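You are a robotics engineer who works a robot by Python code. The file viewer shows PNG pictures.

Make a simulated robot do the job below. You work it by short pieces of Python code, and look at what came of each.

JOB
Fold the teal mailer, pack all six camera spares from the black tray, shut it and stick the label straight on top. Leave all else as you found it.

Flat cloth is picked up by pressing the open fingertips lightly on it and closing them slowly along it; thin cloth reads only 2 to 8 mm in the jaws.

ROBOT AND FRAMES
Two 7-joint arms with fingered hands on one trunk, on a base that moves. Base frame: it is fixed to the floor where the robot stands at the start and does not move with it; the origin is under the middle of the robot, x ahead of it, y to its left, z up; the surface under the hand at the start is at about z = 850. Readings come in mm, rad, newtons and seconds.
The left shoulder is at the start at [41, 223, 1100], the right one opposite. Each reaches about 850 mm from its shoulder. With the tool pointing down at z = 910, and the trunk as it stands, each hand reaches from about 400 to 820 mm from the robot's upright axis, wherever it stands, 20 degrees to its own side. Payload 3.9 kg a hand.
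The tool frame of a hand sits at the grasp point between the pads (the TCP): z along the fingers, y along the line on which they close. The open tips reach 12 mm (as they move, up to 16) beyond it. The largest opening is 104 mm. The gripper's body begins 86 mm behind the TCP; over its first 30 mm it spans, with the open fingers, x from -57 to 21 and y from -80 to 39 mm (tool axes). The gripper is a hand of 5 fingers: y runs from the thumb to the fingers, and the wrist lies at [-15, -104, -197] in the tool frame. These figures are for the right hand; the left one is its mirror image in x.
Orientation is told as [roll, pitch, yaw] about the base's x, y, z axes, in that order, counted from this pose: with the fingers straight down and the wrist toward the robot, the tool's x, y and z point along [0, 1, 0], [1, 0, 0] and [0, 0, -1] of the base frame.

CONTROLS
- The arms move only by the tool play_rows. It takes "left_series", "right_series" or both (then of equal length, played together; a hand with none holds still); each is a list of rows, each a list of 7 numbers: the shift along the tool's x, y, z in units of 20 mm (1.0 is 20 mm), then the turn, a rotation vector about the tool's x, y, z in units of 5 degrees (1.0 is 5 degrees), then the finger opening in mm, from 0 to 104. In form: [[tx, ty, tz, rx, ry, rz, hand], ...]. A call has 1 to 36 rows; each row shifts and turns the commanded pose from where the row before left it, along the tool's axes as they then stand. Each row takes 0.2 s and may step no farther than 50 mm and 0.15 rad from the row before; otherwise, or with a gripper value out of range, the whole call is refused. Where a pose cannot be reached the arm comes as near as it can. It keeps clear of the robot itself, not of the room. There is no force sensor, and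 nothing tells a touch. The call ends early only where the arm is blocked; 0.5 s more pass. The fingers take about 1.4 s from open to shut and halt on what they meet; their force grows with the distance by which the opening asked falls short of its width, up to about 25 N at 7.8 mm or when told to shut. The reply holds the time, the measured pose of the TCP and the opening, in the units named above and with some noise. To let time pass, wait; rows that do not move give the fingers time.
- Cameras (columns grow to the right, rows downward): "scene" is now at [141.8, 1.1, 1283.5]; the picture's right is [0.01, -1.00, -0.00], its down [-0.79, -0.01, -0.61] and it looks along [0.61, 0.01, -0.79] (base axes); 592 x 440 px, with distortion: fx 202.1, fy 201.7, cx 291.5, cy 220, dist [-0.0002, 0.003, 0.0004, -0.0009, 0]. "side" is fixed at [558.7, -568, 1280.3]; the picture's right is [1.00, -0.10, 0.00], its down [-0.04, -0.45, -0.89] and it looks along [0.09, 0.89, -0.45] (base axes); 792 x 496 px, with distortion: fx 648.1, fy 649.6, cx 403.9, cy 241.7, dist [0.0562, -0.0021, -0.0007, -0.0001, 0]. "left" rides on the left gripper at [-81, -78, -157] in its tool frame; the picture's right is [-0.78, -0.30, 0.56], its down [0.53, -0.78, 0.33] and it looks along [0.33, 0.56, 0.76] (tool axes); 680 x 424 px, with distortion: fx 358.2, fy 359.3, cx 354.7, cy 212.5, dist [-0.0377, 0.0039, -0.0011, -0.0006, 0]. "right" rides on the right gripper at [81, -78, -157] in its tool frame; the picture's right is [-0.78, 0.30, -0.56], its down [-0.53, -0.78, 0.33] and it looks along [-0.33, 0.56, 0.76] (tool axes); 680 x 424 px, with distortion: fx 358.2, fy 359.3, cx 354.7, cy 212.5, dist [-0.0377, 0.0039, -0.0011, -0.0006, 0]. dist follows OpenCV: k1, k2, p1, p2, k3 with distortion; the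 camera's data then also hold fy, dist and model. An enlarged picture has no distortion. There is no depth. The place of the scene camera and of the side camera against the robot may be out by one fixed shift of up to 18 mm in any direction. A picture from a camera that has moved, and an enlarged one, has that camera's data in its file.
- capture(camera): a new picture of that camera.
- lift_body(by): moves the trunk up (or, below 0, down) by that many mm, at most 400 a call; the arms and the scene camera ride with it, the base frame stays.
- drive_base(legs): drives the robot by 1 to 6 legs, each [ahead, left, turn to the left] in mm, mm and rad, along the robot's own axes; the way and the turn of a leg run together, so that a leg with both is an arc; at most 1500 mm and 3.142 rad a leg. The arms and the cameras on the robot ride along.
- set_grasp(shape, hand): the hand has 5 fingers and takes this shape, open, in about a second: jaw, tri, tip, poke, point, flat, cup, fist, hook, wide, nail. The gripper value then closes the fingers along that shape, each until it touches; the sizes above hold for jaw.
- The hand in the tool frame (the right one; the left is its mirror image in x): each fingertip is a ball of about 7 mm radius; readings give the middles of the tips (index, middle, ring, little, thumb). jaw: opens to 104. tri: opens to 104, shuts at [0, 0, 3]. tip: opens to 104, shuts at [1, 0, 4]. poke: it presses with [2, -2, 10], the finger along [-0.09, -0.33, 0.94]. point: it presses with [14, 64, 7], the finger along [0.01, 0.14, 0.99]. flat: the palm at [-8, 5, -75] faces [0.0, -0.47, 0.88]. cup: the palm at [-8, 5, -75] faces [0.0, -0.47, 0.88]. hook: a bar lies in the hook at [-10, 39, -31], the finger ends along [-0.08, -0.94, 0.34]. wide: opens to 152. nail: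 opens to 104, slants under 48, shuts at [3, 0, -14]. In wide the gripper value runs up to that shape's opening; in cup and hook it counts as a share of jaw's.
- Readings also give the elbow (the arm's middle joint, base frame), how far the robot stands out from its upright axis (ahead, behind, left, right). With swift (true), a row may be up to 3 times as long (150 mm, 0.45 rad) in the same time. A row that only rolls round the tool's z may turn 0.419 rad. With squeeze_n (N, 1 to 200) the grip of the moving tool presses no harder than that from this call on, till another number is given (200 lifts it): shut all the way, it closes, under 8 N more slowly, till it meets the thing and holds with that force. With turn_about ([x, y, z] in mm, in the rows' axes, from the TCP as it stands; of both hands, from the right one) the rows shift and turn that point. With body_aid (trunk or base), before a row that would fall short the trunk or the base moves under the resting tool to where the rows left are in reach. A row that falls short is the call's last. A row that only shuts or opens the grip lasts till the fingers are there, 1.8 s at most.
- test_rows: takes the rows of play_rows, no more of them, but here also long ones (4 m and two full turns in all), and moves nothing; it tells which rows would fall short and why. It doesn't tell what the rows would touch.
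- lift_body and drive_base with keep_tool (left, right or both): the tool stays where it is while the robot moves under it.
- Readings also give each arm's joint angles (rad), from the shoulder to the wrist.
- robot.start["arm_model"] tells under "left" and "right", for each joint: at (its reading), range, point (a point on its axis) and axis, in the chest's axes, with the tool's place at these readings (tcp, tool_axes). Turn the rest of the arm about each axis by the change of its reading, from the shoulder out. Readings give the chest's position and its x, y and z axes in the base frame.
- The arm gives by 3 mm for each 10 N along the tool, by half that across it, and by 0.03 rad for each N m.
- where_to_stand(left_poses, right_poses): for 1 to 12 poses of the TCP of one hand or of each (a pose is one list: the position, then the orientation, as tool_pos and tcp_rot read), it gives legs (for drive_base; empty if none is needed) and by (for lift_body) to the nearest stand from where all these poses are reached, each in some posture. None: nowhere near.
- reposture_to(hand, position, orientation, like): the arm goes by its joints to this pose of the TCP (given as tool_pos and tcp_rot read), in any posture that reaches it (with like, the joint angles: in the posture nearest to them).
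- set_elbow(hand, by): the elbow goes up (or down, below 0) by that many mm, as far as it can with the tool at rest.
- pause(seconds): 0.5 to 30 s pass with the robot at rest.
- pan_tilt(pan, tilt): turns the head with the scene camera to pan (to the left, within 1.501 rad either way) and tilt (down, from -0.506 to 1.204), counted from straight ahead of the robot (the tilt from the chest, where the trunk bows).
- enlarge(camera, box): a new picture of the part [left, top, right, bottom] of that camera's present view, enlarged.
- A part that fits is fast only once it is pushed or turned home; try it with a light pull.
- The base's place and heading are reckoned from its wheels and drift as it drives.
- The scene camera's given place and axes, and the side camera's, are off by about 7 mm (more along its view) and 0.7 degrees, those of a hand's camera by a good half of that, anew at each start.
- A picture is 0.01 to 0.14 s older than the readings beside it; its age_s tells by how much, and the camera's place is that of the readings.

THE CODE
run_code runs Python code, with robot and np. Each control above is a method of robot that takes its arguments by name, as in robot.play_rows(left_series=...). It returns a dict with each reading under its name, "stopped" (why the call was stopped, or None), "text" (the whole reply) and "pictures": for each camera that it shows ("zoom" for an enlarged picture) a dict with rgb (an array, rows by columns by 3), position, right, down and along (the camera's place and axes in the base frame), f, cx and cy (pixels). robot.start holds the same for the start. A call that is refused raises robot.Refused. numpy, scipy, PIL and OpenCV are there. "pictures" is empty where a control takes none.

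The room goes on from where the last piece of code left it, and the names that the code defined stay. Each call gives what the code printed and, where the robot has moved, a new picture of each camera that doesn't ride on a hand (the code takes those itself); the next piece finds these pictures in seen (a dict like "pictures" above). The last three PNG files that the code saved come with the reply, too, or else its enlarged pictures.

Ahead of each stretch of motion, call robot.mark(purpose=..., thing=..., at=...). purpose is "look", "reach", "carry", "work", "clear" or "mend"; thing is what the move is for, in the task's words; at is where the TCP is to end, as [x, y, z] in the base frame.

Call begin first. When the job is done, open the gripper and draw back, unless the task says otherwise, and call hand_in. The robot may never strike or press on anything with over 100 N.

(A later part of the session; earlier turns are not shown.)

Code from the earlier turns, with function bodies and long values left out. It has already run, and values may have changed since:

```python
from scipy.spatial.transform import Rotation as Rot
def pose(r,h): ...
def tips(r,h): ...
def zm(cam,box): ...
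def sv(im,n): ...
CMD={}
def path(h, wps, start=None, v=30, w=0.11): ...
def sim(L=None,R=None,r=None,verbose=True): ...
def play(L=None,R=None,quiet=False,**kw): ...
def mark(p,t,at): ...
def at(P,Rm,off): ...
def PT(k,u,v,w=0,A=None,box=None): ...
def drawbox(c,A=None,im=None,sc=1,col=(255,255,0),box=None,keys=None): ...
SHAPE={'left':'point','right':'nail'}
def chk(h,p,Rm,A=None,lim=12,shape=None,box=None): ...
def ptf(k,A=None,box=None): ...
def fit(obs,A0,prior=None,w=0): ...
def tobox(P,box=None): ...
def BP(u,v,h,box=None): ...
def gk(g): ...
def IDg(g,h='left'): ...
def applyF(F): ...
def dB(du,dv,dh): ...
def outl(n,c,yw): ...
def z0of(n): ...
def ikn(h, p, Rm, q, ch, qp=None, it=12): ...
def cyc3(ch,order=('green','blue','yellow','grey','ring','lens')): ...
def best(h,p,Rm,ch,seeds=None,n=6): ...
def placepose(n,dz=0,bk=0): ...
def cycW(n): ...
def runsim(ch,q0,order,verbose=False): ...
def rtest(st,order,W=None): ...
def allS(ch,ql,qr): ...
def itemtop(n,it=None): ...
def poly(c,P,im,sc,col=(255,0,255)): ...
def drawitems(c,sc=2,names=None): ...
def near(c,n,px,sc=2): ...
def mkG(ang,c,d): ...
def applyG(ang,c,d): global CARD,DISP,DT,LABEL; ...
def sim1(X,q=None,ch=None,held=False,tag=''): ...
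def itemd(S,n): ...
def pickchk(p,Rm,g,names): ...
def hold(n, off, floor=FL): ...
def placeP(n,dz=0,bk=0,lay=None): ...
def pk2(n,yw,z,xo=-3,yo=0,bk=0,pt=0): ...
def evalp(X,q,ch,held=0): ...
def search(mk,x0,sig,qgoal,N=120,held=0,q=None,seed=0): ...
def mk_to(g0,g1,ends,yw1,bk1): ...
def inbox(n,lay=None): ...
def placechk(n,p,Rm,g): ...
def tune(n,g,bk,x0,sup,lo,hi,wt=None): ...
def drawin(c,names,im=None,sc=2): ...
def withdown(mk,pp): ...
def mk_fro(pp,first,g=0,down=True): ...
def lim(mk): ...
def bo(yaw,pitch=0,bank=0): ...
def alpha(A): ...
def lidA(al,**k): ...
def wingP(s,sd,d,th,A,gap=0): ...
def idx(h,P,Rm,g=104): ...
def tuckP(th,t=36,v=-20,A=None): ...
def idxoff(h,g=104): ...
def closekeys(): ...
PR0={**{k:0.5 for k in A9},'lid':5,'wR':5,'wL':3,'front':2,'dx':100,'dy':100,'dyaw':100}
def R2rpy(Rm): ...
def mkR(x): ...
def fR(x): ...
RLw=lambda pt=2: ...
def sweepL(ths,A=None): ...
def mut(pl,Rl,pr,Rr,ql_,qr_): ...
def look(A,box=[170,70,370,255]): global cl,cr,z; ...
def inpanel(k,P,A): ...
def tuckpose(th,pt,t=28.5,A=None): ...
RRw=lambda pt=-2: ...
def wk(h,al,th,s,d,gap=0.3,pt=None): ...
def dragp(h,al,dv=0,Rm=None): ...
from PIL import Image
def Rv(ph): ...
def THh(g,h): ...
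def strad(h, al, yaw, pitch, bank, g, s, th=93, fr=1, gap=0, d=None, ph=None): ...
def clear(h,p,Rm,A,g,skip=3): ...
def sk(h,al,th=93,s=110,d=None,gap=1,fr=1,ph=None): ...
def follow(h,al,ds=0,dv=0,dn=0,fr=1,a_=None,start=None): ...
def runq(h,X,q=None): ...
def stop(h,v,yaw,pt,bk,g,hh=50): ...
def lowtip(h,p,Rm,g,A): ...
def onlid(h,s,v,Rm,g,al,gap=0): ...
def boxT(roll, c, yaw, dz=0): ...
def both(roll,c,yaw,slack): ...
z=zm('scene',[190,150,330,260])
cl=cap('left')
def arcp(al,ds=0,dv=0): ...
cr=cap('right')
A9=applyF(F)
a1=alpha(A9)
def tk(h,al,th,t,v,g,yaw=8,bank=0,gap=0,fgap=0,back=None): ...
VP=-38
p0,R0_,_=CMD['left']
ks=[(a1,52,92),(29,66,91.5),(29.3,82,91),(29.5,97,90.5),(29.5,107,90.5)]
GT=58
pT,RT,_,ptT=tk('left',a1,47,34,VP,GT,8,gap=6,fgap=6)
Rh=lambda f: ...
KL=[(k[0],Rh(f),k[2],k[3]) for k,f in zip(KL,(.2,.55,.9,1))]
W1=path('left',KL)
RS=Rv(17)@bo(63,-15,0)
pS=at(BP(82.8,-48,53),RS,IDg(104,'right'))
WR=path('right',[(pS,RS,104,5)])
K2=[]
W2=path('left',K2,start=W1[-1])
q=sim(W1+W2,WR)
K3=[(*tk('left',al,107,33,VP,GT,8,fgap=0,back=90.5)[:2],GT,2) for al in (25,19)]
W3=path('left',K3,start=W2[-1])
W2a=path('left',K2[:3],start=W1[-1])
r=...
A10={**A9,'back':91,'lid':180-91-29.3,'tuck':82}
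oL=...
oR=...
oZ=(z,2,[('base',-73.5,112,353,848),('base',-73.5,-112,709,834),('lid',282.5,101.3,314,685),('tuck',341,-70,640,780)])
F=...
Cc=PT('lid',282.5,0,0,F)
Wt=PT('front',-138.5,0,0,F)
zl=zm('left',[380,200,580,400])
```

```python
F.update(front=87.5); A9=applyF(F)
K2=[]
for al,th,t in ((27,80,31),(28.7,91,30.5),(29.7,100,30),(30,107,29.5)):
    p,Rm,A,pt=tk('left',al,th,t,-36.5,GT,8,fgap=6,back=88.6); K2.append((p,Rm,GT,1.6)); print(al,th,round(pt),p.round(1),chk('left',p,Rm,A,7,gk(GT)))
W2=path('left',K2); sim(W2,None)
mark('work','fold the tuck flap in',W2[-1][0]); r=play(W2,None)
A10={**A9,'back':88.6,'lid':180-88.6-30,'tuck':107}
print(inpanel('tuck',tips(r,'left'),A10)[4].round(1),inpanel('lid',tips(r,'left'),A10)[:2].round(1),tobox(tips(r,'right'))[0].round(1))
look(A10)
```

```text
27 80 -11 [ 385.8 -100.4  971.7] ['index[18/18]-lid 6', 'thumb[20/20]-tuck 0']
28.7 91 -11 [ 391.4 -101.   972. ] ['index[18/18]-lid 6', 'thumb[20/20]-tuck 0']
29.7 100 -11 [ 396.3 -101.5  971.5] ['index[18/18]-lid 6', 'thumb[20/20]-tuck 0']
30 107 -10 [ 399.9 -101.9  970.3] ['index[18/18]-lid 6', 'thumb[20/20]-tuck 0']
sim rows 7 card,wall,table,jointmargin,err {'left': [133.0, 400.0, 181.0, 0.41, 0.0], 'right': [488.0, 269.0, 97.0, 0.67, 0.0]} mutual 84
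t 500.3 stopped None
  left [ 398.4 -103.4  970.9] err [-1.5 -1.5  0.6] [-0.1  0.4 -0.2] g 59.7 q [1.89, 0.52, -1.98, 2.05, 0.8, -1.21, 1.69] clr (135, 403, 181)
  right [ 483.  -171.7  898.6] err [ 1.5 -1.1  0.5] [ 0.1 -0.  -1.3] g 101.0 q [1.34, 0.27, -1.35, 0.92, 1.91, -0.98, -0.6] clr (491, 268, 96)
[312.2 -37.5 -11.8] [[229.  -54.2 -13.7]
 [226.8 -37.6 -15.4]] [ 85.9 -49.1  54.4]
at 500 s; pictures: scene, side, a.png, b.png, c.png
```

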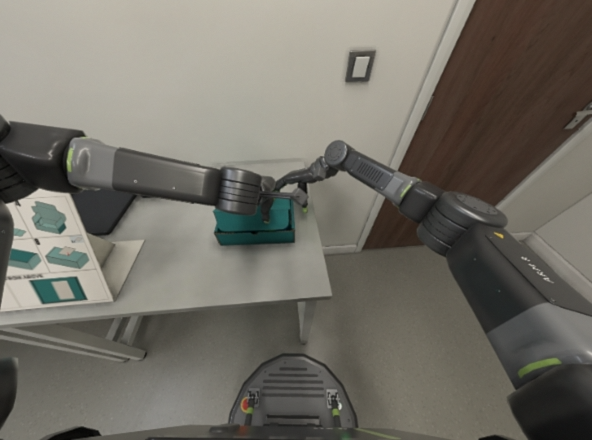

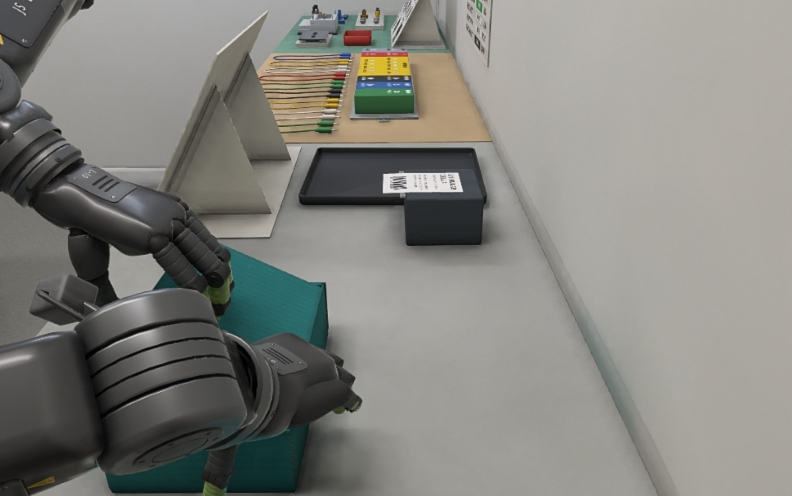

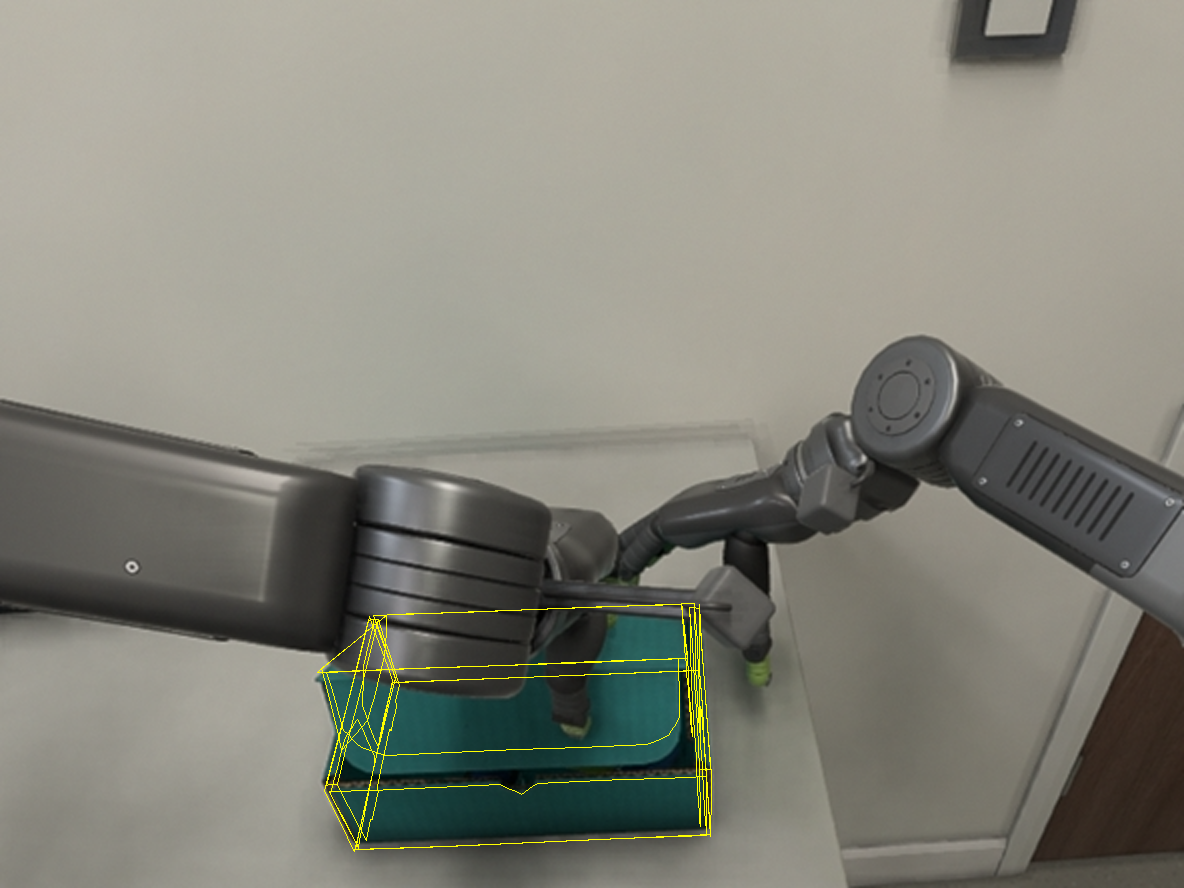

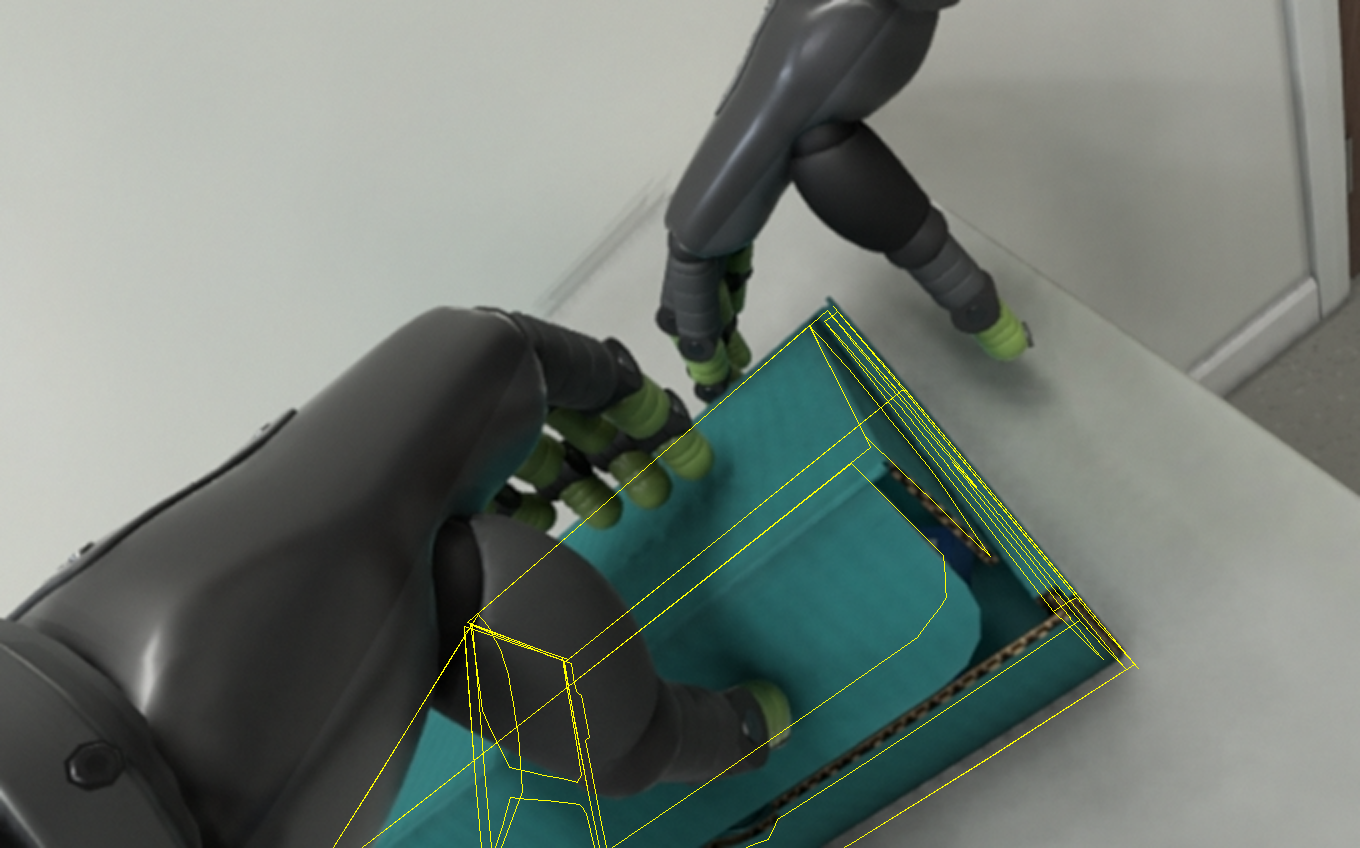

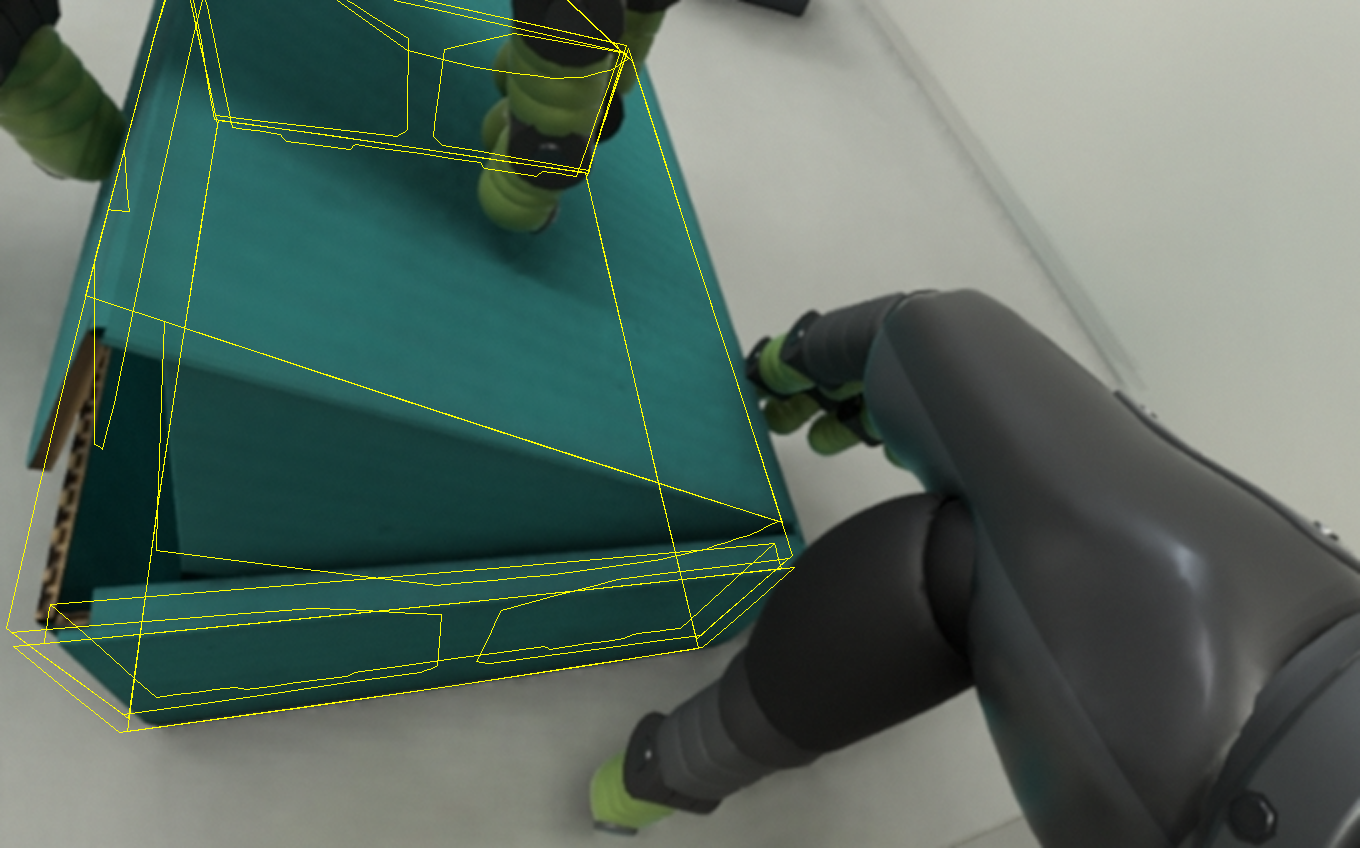

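```python
print(r['left_fingertips'],r['right_fingertips'])
oL=(cl,2,[('lid',282.5,-101.3,885,466),('tuck',284,-96,872,485),('tuck',343,-76,965,668),('back',138.5,-110.3,821,306),('base',-73.5,-113.3,1120,656),('wR',256,-156.5,992,560),('front',-138.5,-110.3,1066,612)])
oR=(cr,2,[('lid',282.5,-101.3,99,333),('front',-138.5,-110.3,45,621),('base',-73.5,-113.3,150,720),('base',73.5,-113.3,705,646),('tuck',332,-92,36,464)])
oZ=(z,2,[('base',-73.5,112,356,843),('base',-73.5,-112,709,829),('lid',282.5,101.3,317,679),('tuck',343,-70,640,764),('tuck',343,70,372,773),('front',-138.5,110.3,327,785)])
for o in ([oL],[oR],[oL,oR,oZ]):
    F=fit(o,{**A10,'dx':0,'dy':0,'dyaw':0},prior={**PR0,'wL':1,'wR':1,'lid':30,'back':4,'tuck':30,'front':2,'dx':8,'dy':3,'dyaw':1.5}); print(alpha(F),inpanel('tuck',tips(r,'left'),F)[4].round(1),inpanel('lid',tips(r,'left'),F)[0].round(1),'tip',inpanel('base',PT('tuck',343,0,0,F),F).round(1),'wall',inpanel('base',PT('front',-138.5,0,0,F),F).round(1))
zl=zm('left',[380,200,580,400]); sv(drawbox(zl,F,sc=2),'b.png'); sv(drawbox(cr,F,sc=2),'c.png')
```

```text
[[-5.9, 35.9, 4.1], [10.9, 36.3, 4.2], [28.0, 36.6, 0.2], [42.3, 38.8, -11.1], [0.3, -38.0, 3.0]] [[5.2, 58.9, 2.0], [-11.3, 59.0, 3.8], [-27.2, 59.0, 0.3], [-42.5, 56.6, -19.8], [0.0, -59.6, 1.9]]
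{'back': 88.7, 'lid': 65.0, 'front': 87.0, 'oR': 90.0, 'sR': 84.0, 'iR': 96.0, 'eBR': 90.0, 'eFR': 90.0, 'eFL': 90.0, 'eBL': 90.0, 'oL': 90.1, 'sL': 84.0, 'iL': 96.0, 'wR': 88.1, 'wL': 87.1, 'tuck': 97.0, 'dx': 4.1, 'dy': 0.2, 'dyaw': -0.0} rms 1.64 max 5.9
26.299999999999997 [305.5 -38.2 -10.7] [231.5 -54.8 -17.8] tip [[-74.1  -0.   71.7]] wall [[-76.9   0.   64.9]]
{'back': 89.1, 'lid': 64.4, 'front': 88.3, 'oR': 90.0, 'sR': 84.0, 'iR': 96.0, 'eBR': 90.0, 'eFR': 90.0, 'eFL': 90.0, 'eBL': 90.0, 'oL': 90.1, 'sL': 84.0, 'iL': 96.0, 'wR': 88.1, 'wL': 87.1, 'tuck': 92.7, 'dx': 4.7, 'dy': 0.3, 'dyaw': -0.4} rms 0.53 max 1.2
26.5 [306.7 -38.9  -8.8] [231.3 -55.  -17.5] tip [[-78.8   0.   73.9]] wall [[-75.4   0.   65. ]]
{'back': 89.6, 'lid': 63.4, 'front': 87.5, 'oR': 90.0, 'sR': 84.0, 'iR': 96.0, 'eBR': 90.0, 'eFR': 90.0, 'eFL': 90.0, 'eBL': 90.0, 'oL': 90.1, 'sL': 84.0, 'iL': 96.0, 'wR': 88.0, 'wL': 87.1, 'tuck': 94.1, 'dx': 4.5, 'dy': 0.2, 'dyaw': -0.2} rms 2.44 max 12.4
27.000000000000007 [307.6 -38.5  -8.7] [230.9 -54.9 -17. ] tip [[-77.9  -0.   74.6]] wall [[-76.3  -0.   64.9]]
at 500 s; pictures: b.png, c.png
```

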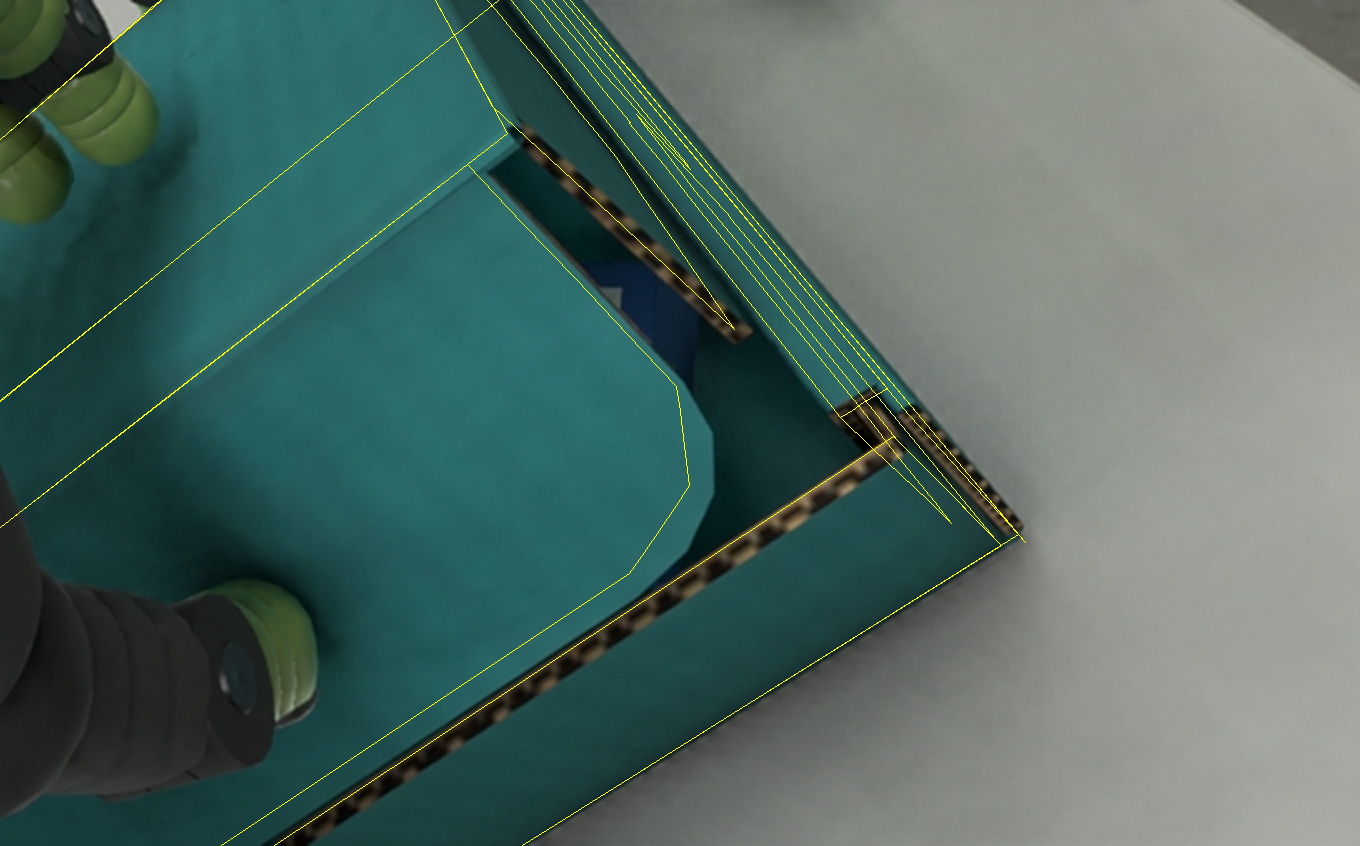

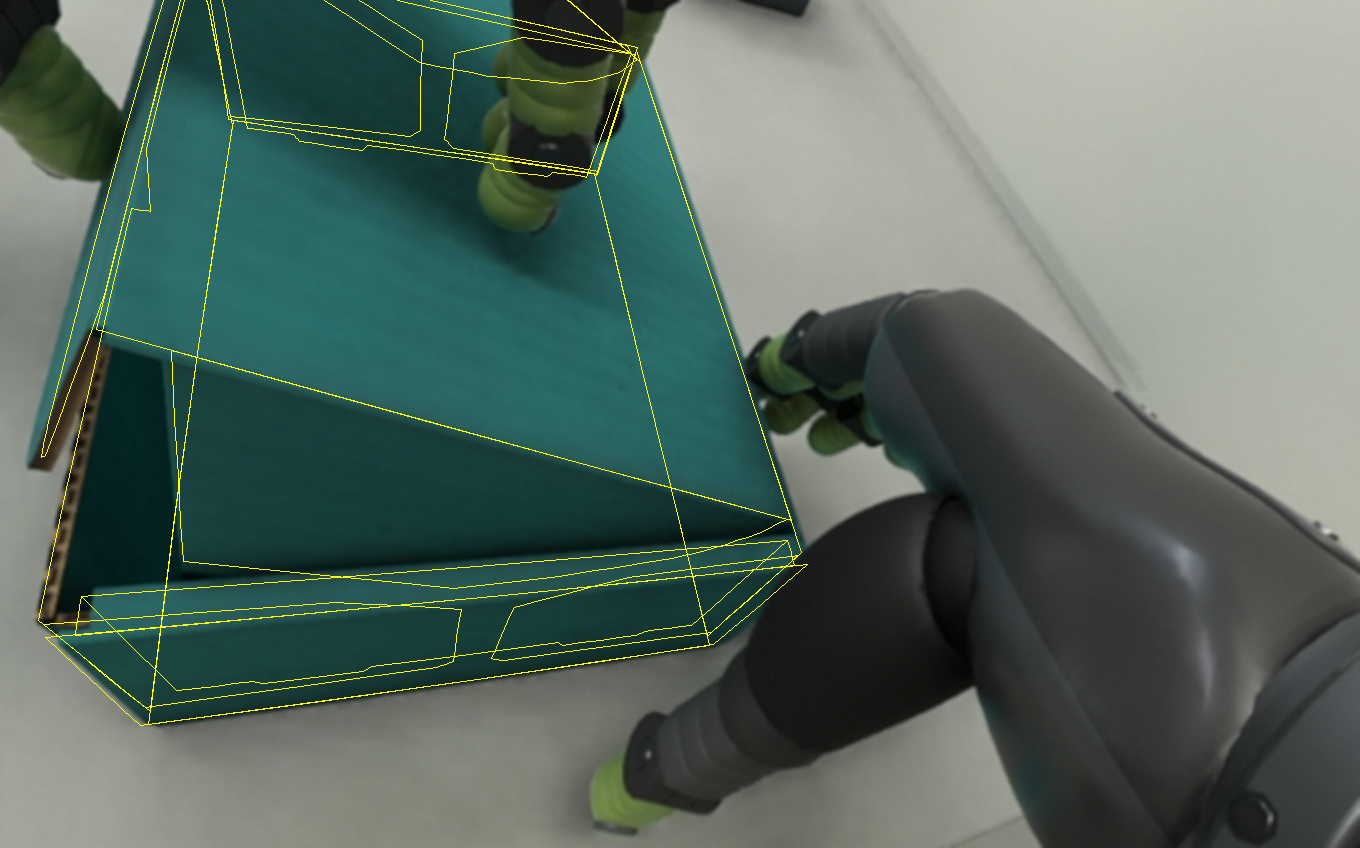

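```python
F.update(back=89.2,lid=64.1,tuck=93.5); A9=applyF(F)
pl,Rl_=pose(r,'left'); eL=pl-CMD['left'][0]; print(eL)
K3=[]
for al,th,t,fg,du,n in ((27.2,101,25,8,1.5,1.5),(27,107,25,6,2.5,1.5),(22.5,107,25,2,2.5,2),(17,105,25,0,2.5,2.5)):
    p,Rm,A,pt=tk('left',al,th,t,-38,GT,8,fgap=fg,back=89.2); p=p+dB(du+1.0,0,0)-0.7*eL; K3.append((p,Rm,GT,n)); print(al,th,round(pt),(p-CMD['left'][0]).round(1),chk('left',p,Rm,A,9,gk(GT)))
W3=path('left',K3); sim(W3,None)
mark('work','tuck the flap in behind the front wall',W3[-1][0]); r=play(W3,None)
A10={**A9,'lid':180-89.2-17,'tuck':105}
print(inpanel('tuck',tips(r,'left'),A10)[4].round(1),inpanel('lid',tips(r,'left'),A10)[:2].round(1),tobox(tips(r,'right'))[0].round(1))
look(A10)
```

```text
[-1.472 -1.466  0.631]
27.2 101 -10 [ 3.5  0.1 -1.3] ['thumb[20/20]-tuck -3']
27 107 -9 [ 6.8 -0.3 -4.3] ['index[18/18]-lid 8', 'mid[20/20]-lid 9', 'thumb[17/20]-lid 6', 'thumb[20/20]-tuck -4']
22.5 107 -10 [  3.9   0.  -15.1] ['index[18/18]-lid 3', 'mid[20/20]-lid 4', 'thumb[15/20]-lid 5', 'thumb[20/20]-tuck -4']
17 105 -13 [  0.1   0.4 -26.6] ['index[18/18]-lid 1', 'mid[20/20]-lid 2', 'ring[18/18]-lid 7', 'thumb[15/20]-lid 5', 'thumb[20/20]-tuck -4']
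sim rows 8 card,wall,table,jointmargin,err {'left': [123.0, 392.0, 155.0, 0.46, 0.1], 'right': [491.0, 268.0, 96.0, 0.67, 0.0]} mutual 85
t 502.4 stopped None
  left [ 397.3 -102.2  944. ] err [-2.7 -0.7  0.4] [-0.3  0.2 -0.2] g 58.4 q [1.84, 0.51, -2.03, 2.07, 0.65, -1.23, 1.78] clr (124, 407, 157)
  right [ 484.2 -171.2  901.4] err [ 2.7 -0.6  3.3] [ 0.4 -0.3 -1.1] g 101.1 q [1.34, 0.27, -1.35, 0.92, 1.92, -0.98, -0.6] clr (488, 268, 100)
[307.8 -38.   -7.2] [[221.  -53.9  -8.3]
 [218.6 -37.3  -9.5]] [ 78.  -53.8  54.8]
at 502 s; pictures: scene, side, a.png, b.png, c.png
```

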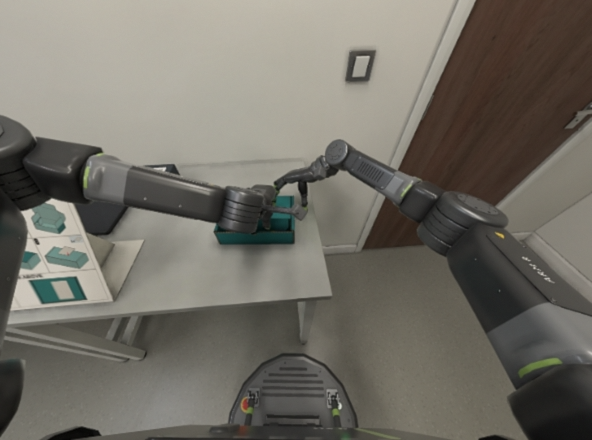

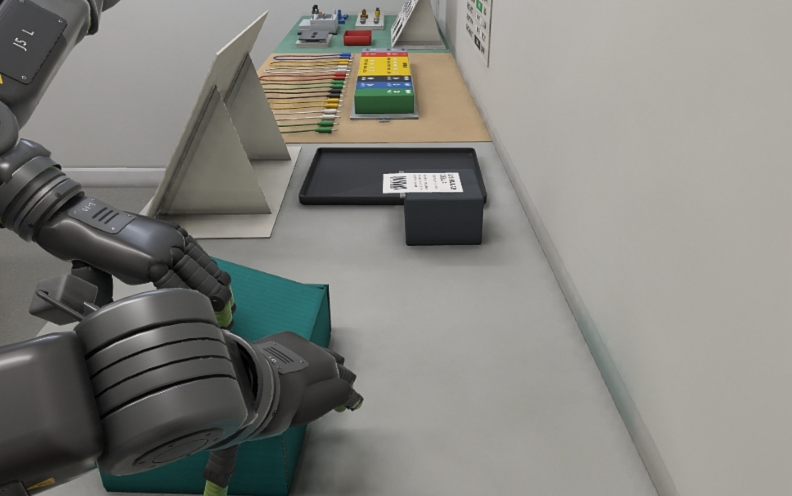

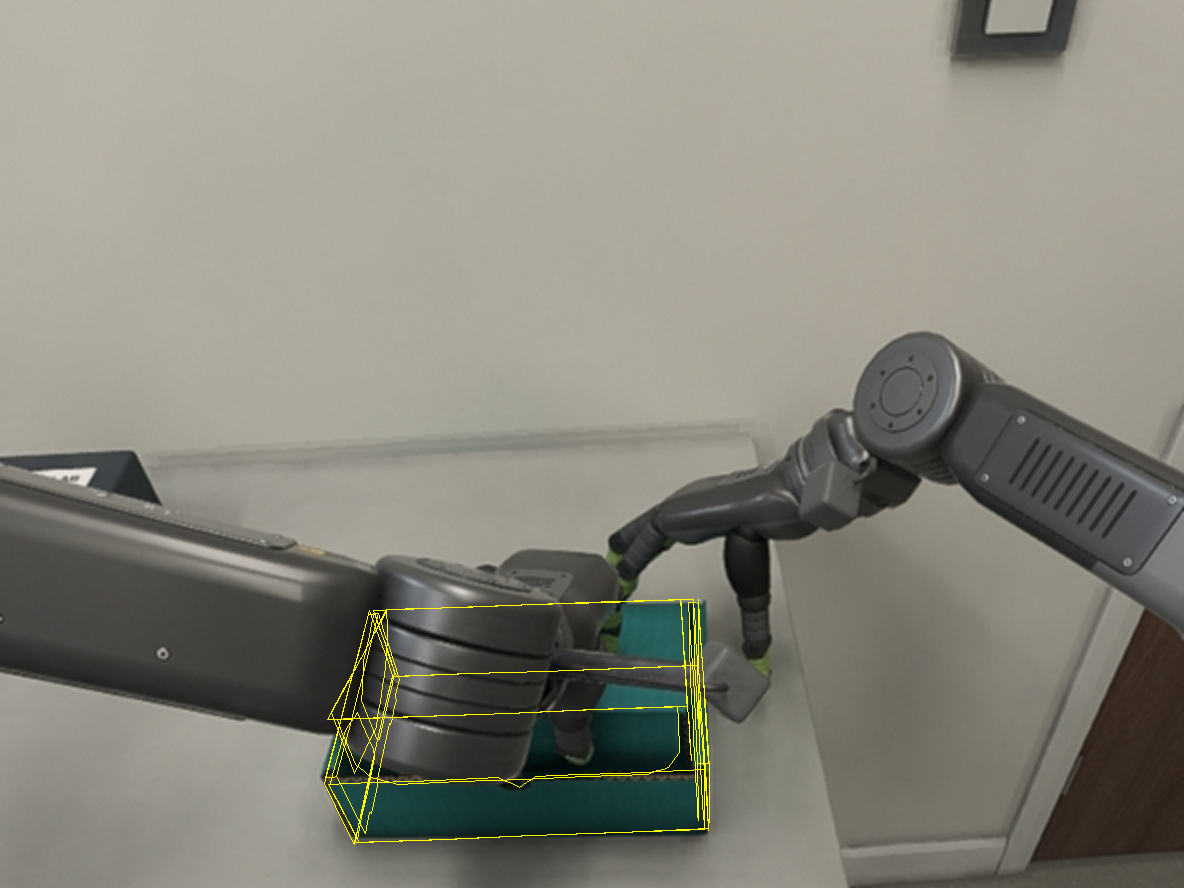

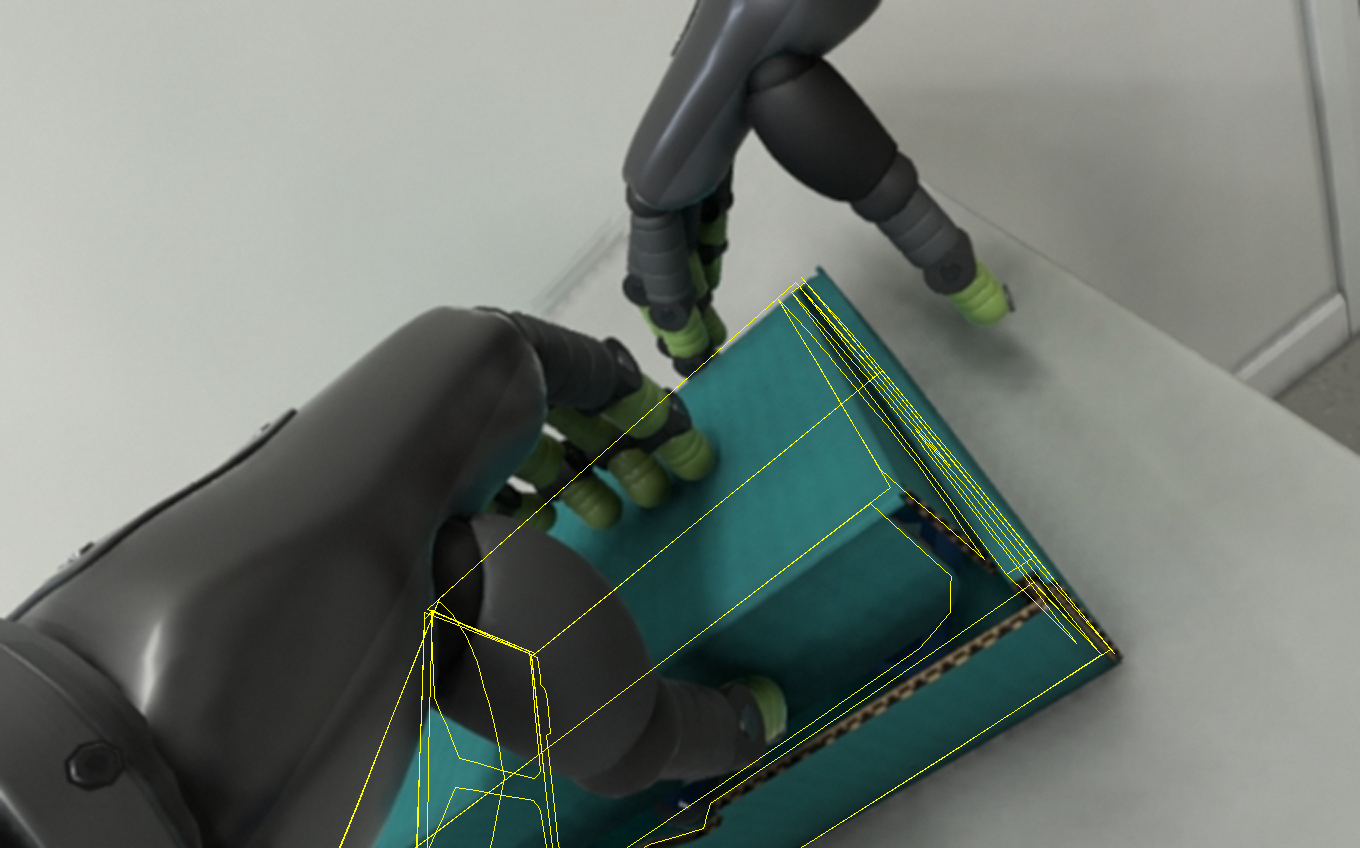

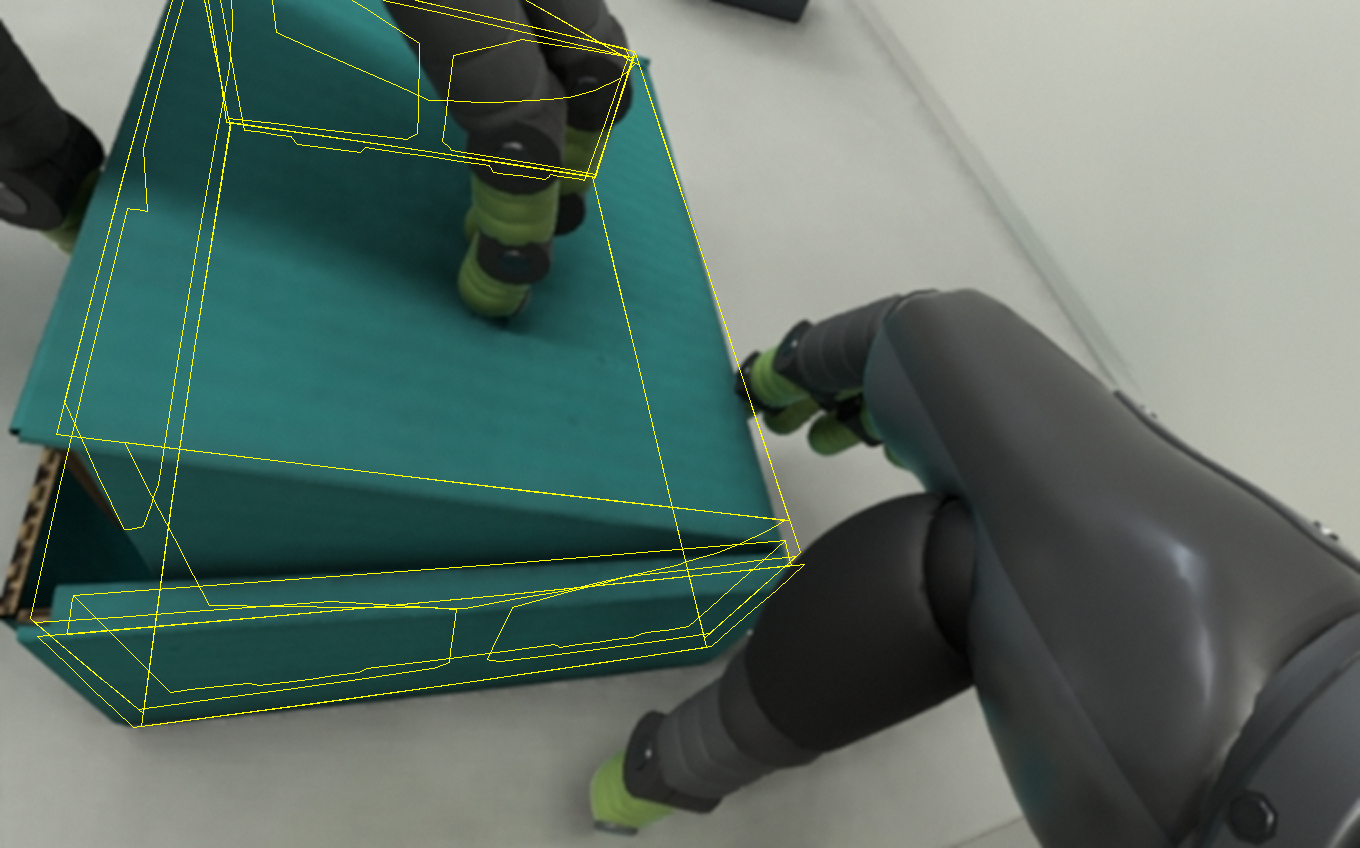

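```python
print(r['right_fingertips'])
oL=(cl,2,[('lid',282.5,-101.3,903,494),('back',138.5,-110.3,810,280),('base',-73.5,-113.3,1119,660),('front',-138.5,-110.3,1044,604)])
oR=(cr,2,[('lid',282.5,-101.3,15,432),('front',-138.5,-110.3,8,614),('base',-73.5,-113.3,122,722),('base',73.5,-113.3,700,660),('back',138.5,110.3,642,62)])
oZ=(z,2,[('base',-73.5,112,353,840),('base',-73.5,-112,708,833),('front',-138.5,110.3,324,779)])
F=fit([oL,oR,oZ],{**A10,'dx':0,'dy':0,'dyaw':0},prior={**PR0,'wL':1,'wR':1,'lid':30,'back':4,'tuck':1,'front':2,'dx':8,'dy':3,'dyaw':3}); A9=applyF(F); a1=alpha(A9); print(a1)
pl,Rl_=pose(r,'left'); R0_=CMD['left'][1]; q0=inpanel('lid',tips(r,'left')[0],A9)[0]; print(q0)
def shut(al,g,dp,ds=0,ov=0):
    A=lidA(al,tuck=92); Rm=Rv(dp)@R0_; p=at(PT('lid',q0[0]+ds,q0[1],-8.35,A),Rm,IDg(g,'left')); n=ptf('lid',A)[0][:,2]
    return p-n*(lowtip('left',p,Rm,g,A)+8.35-ov),Rm,g
K4=[(*shut(a1-0.5,72,3),2),(*shut(a1-3,82,8),2),(*shut(6,82,13),2),(*shut(0,82,15,0,1.5),3)]
for k,al in zip(K4,(a1,a1-3,6,0)): print(tobox(k[0]+k[1]@THh(k[2],'left')).round(),chk('left',k[0],k[1],lidA(al,tuck=95),7,gk(k[2])))
W4=path('left',K4); sim(W4,None)
mark('work','press the lid shut',W4[-1][0]); r=play(W4,None); SHAPE['left']='j82'
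A10=lidA(0,tuck=90); print(tobox(tips(r,'left')).round(1))
look(A10)
```

```text
[[5.9, 52.0, 4.2], [-11.3, 59.0, 3.8], [-27.2, 59.0, 0.3], [-42.5, 56.6, -19.8], [0.0, -59.6, 1.9]]
{'back': 89.8, 'lid': 73.1, 'front': 87.5, 'oR': 90.0, 'sR': 84.0, 'iR': 96.0, 'eBR': 90.0, 'eFR': 90.0, 'eFL': 90.0, 'eBL': 90.0, 'oL': 90.1, 'sL': 84.0, 'iL': 96.0, 'wR': 88.0, 'wL': 87.1, 'tuck': 105.0, 'dx': -0.6, 'dy': -1.7, 'dyaw': -1.8} rms 1.01 max 2.5
17.10000000000001
[218.457 -52.176  -8.944]
[[-85. -37.  82.]] ['index[18/18]-lid -1', 'mid[20/20]-lid -0', 'ring[18/18]-lid 5', 'thumb[20/20]-tuck 6']
[[-97. -36.  85.]] ['index[18/18]-lid 0', 'mid[21/21]-lid 0', 'ring[18/18]-lid 5']
[[-100.  -36.   83.]] ['index[18/18]-lid 0', 'mid[21/21]-lid 0', 'ring[18/18]-lid 4']
[[-101.  -36.   77.]] ['index[18/18]-lid -1', 'mid[21/21]-lid -1', 'ring[18/18]-lid 3']
sim rows 9 card,wall,table,jointmargin,err {'left': [124.0, 404.0, 137.0, 0.45, 0.1], 'right': [488.0, 268.0, 100.0, 0.67, 0.0]} mutual 81
t 504.7 stopped None
  left [381.9 -99.7 930.2] err [ 1.9 -1.3  2. ] [-0.3 -0.7 -0.1] g 83.8 q [1.85, 0.51, -2.0, 1.97, 0.98, -1.13, 1.59] clr (127, 404, 140)
  right [ 481.1 -170.3  898.7] err [-0.4  0.3  0.6] [ 0.3 -0.2 -0.4] g 103.2 q [1.34, 0.27, -1.35, 0.91, 1.92, -0.99, -0.62] clr (489, 269, 96)
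[[ -4.1 -53.   74.1]
 [  0.1 -37.5  74.8]
 [  0.3 -18.9  77.8]
 [  0.9  -4.7  92.1]
 [-98.9 -37.   77.3]]
at 505 s; pictures: scene, side, a.png, b.png, c.png
```

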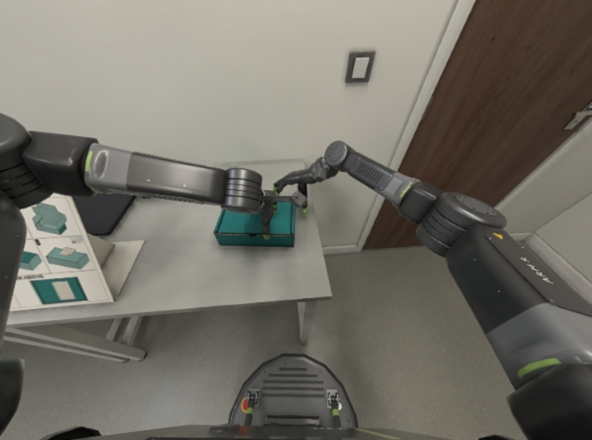

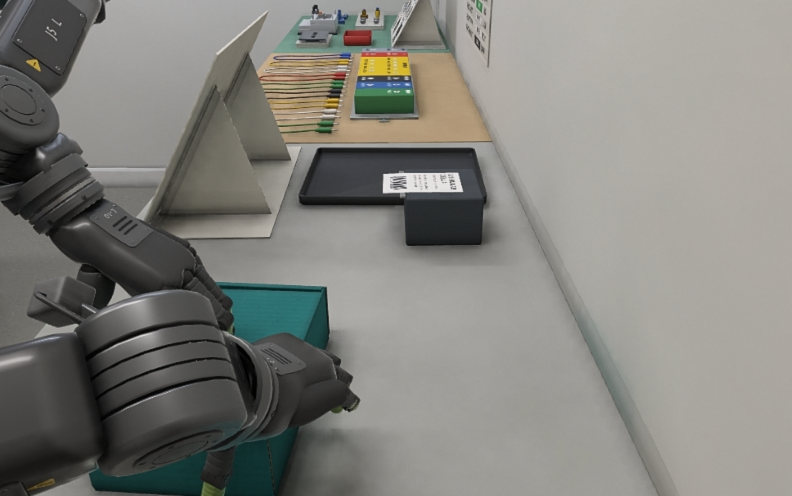

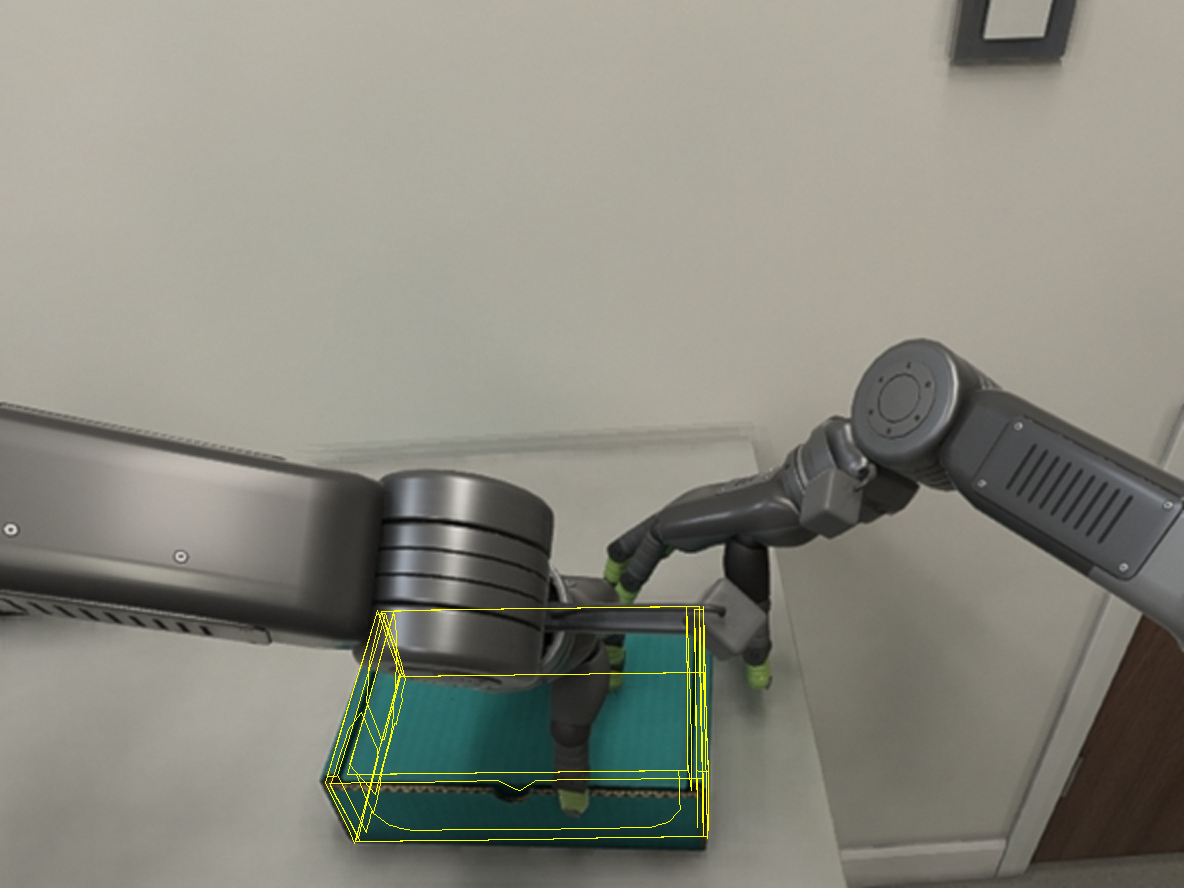

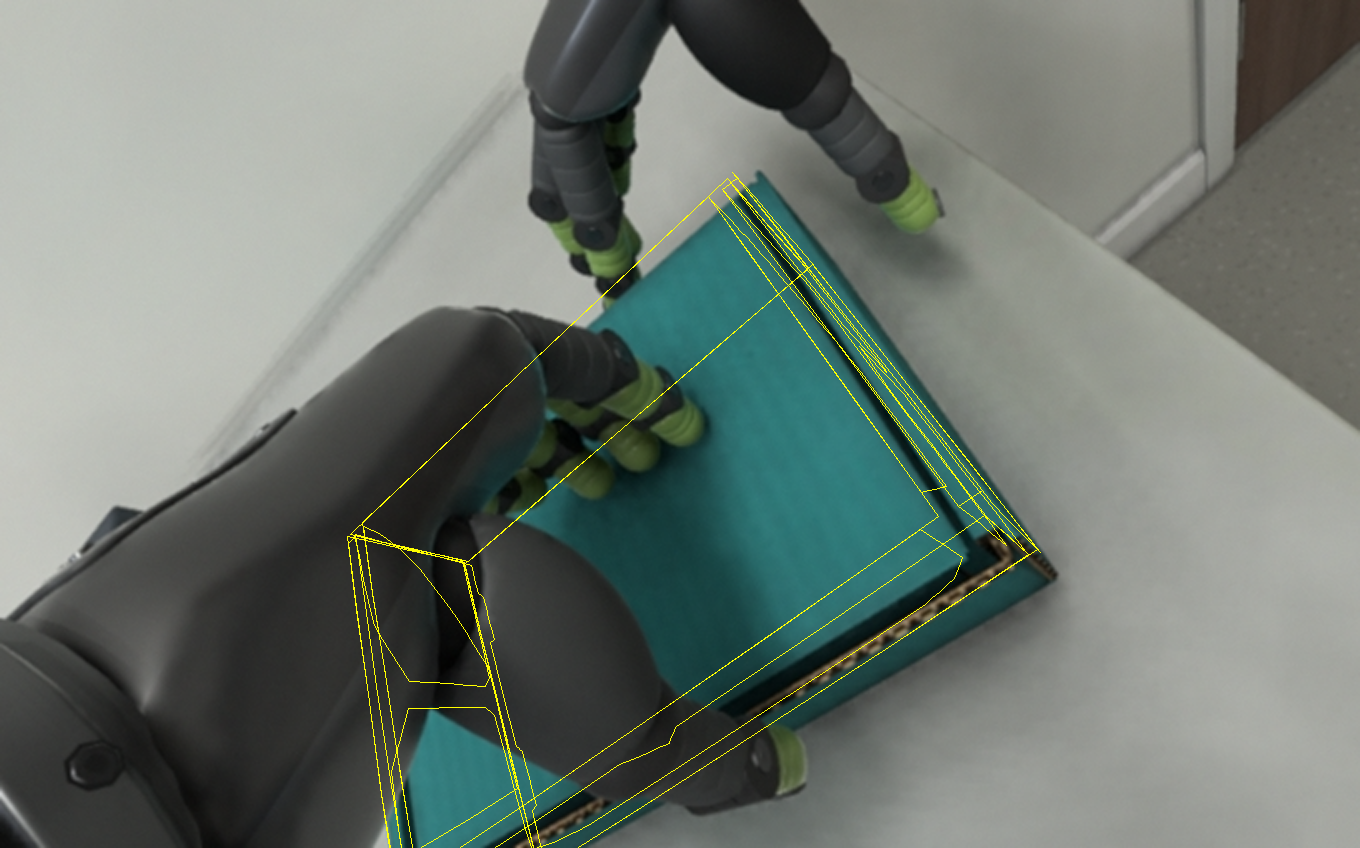

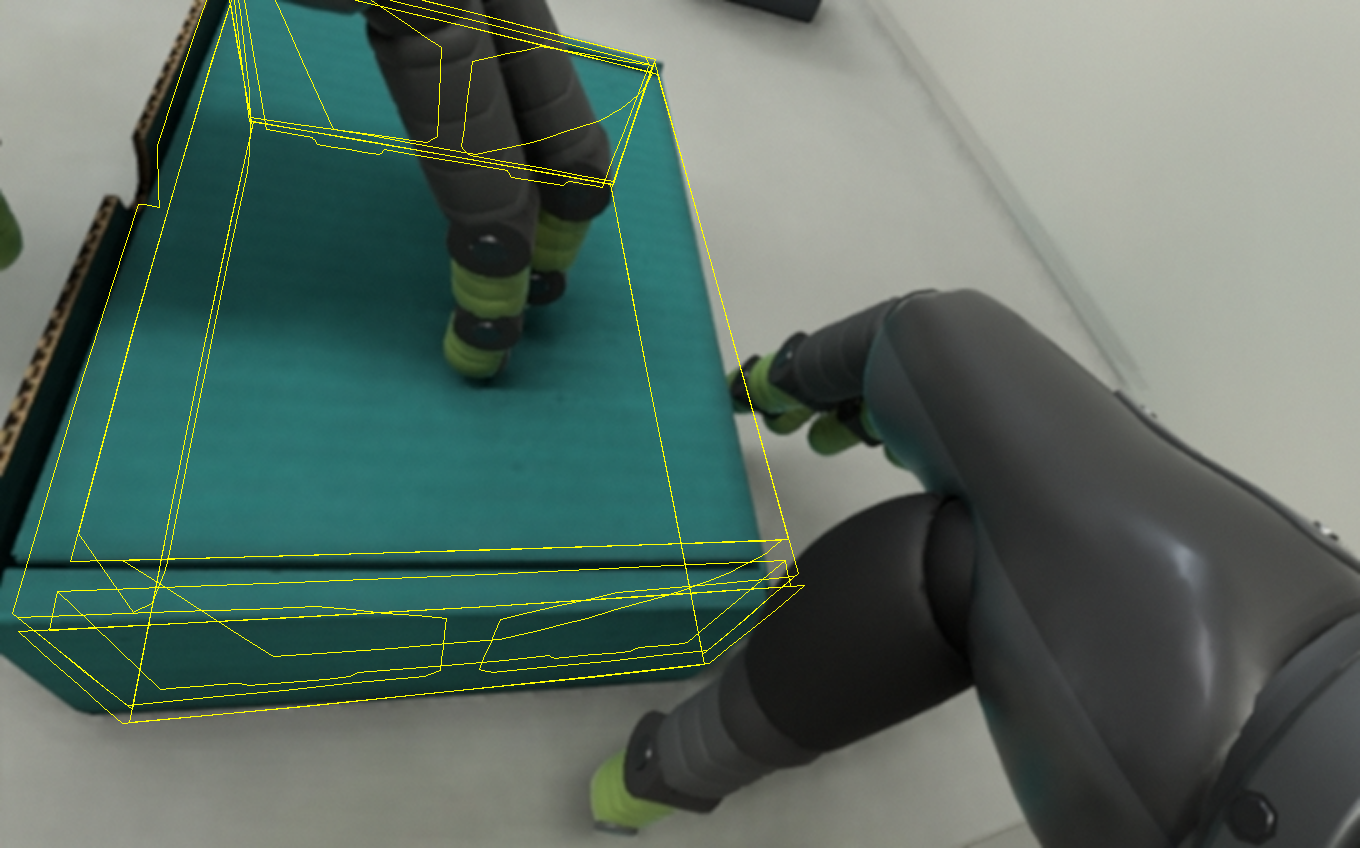

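```python
zl=zm('left',[440,230,560,305]); Image.fromarray(zl['rgb']).point(lambda x:min(255,int(255*(x/255)**0.7))).resize((1360,846),Image.LANCZOS).save('b.png')
zr=zm('right',[0,230,130,330]); Image.fromarray(zr['rgb']).point(lambda x:min(255,int(255*(x/255)**0.7))).resize((1360,846),Image.LANCZOS).save('c.png')
zz=zm('scene',[208,205,302,255]); Image.fromarray(zz['rgb']).point(lambda x:min(255,int(255*(x/255)**0.7))).resize((1184,880),Image.LANCZOS).save('a.png')
```

```text
at 505 s; pictures: b.png, c.png, a.png
```

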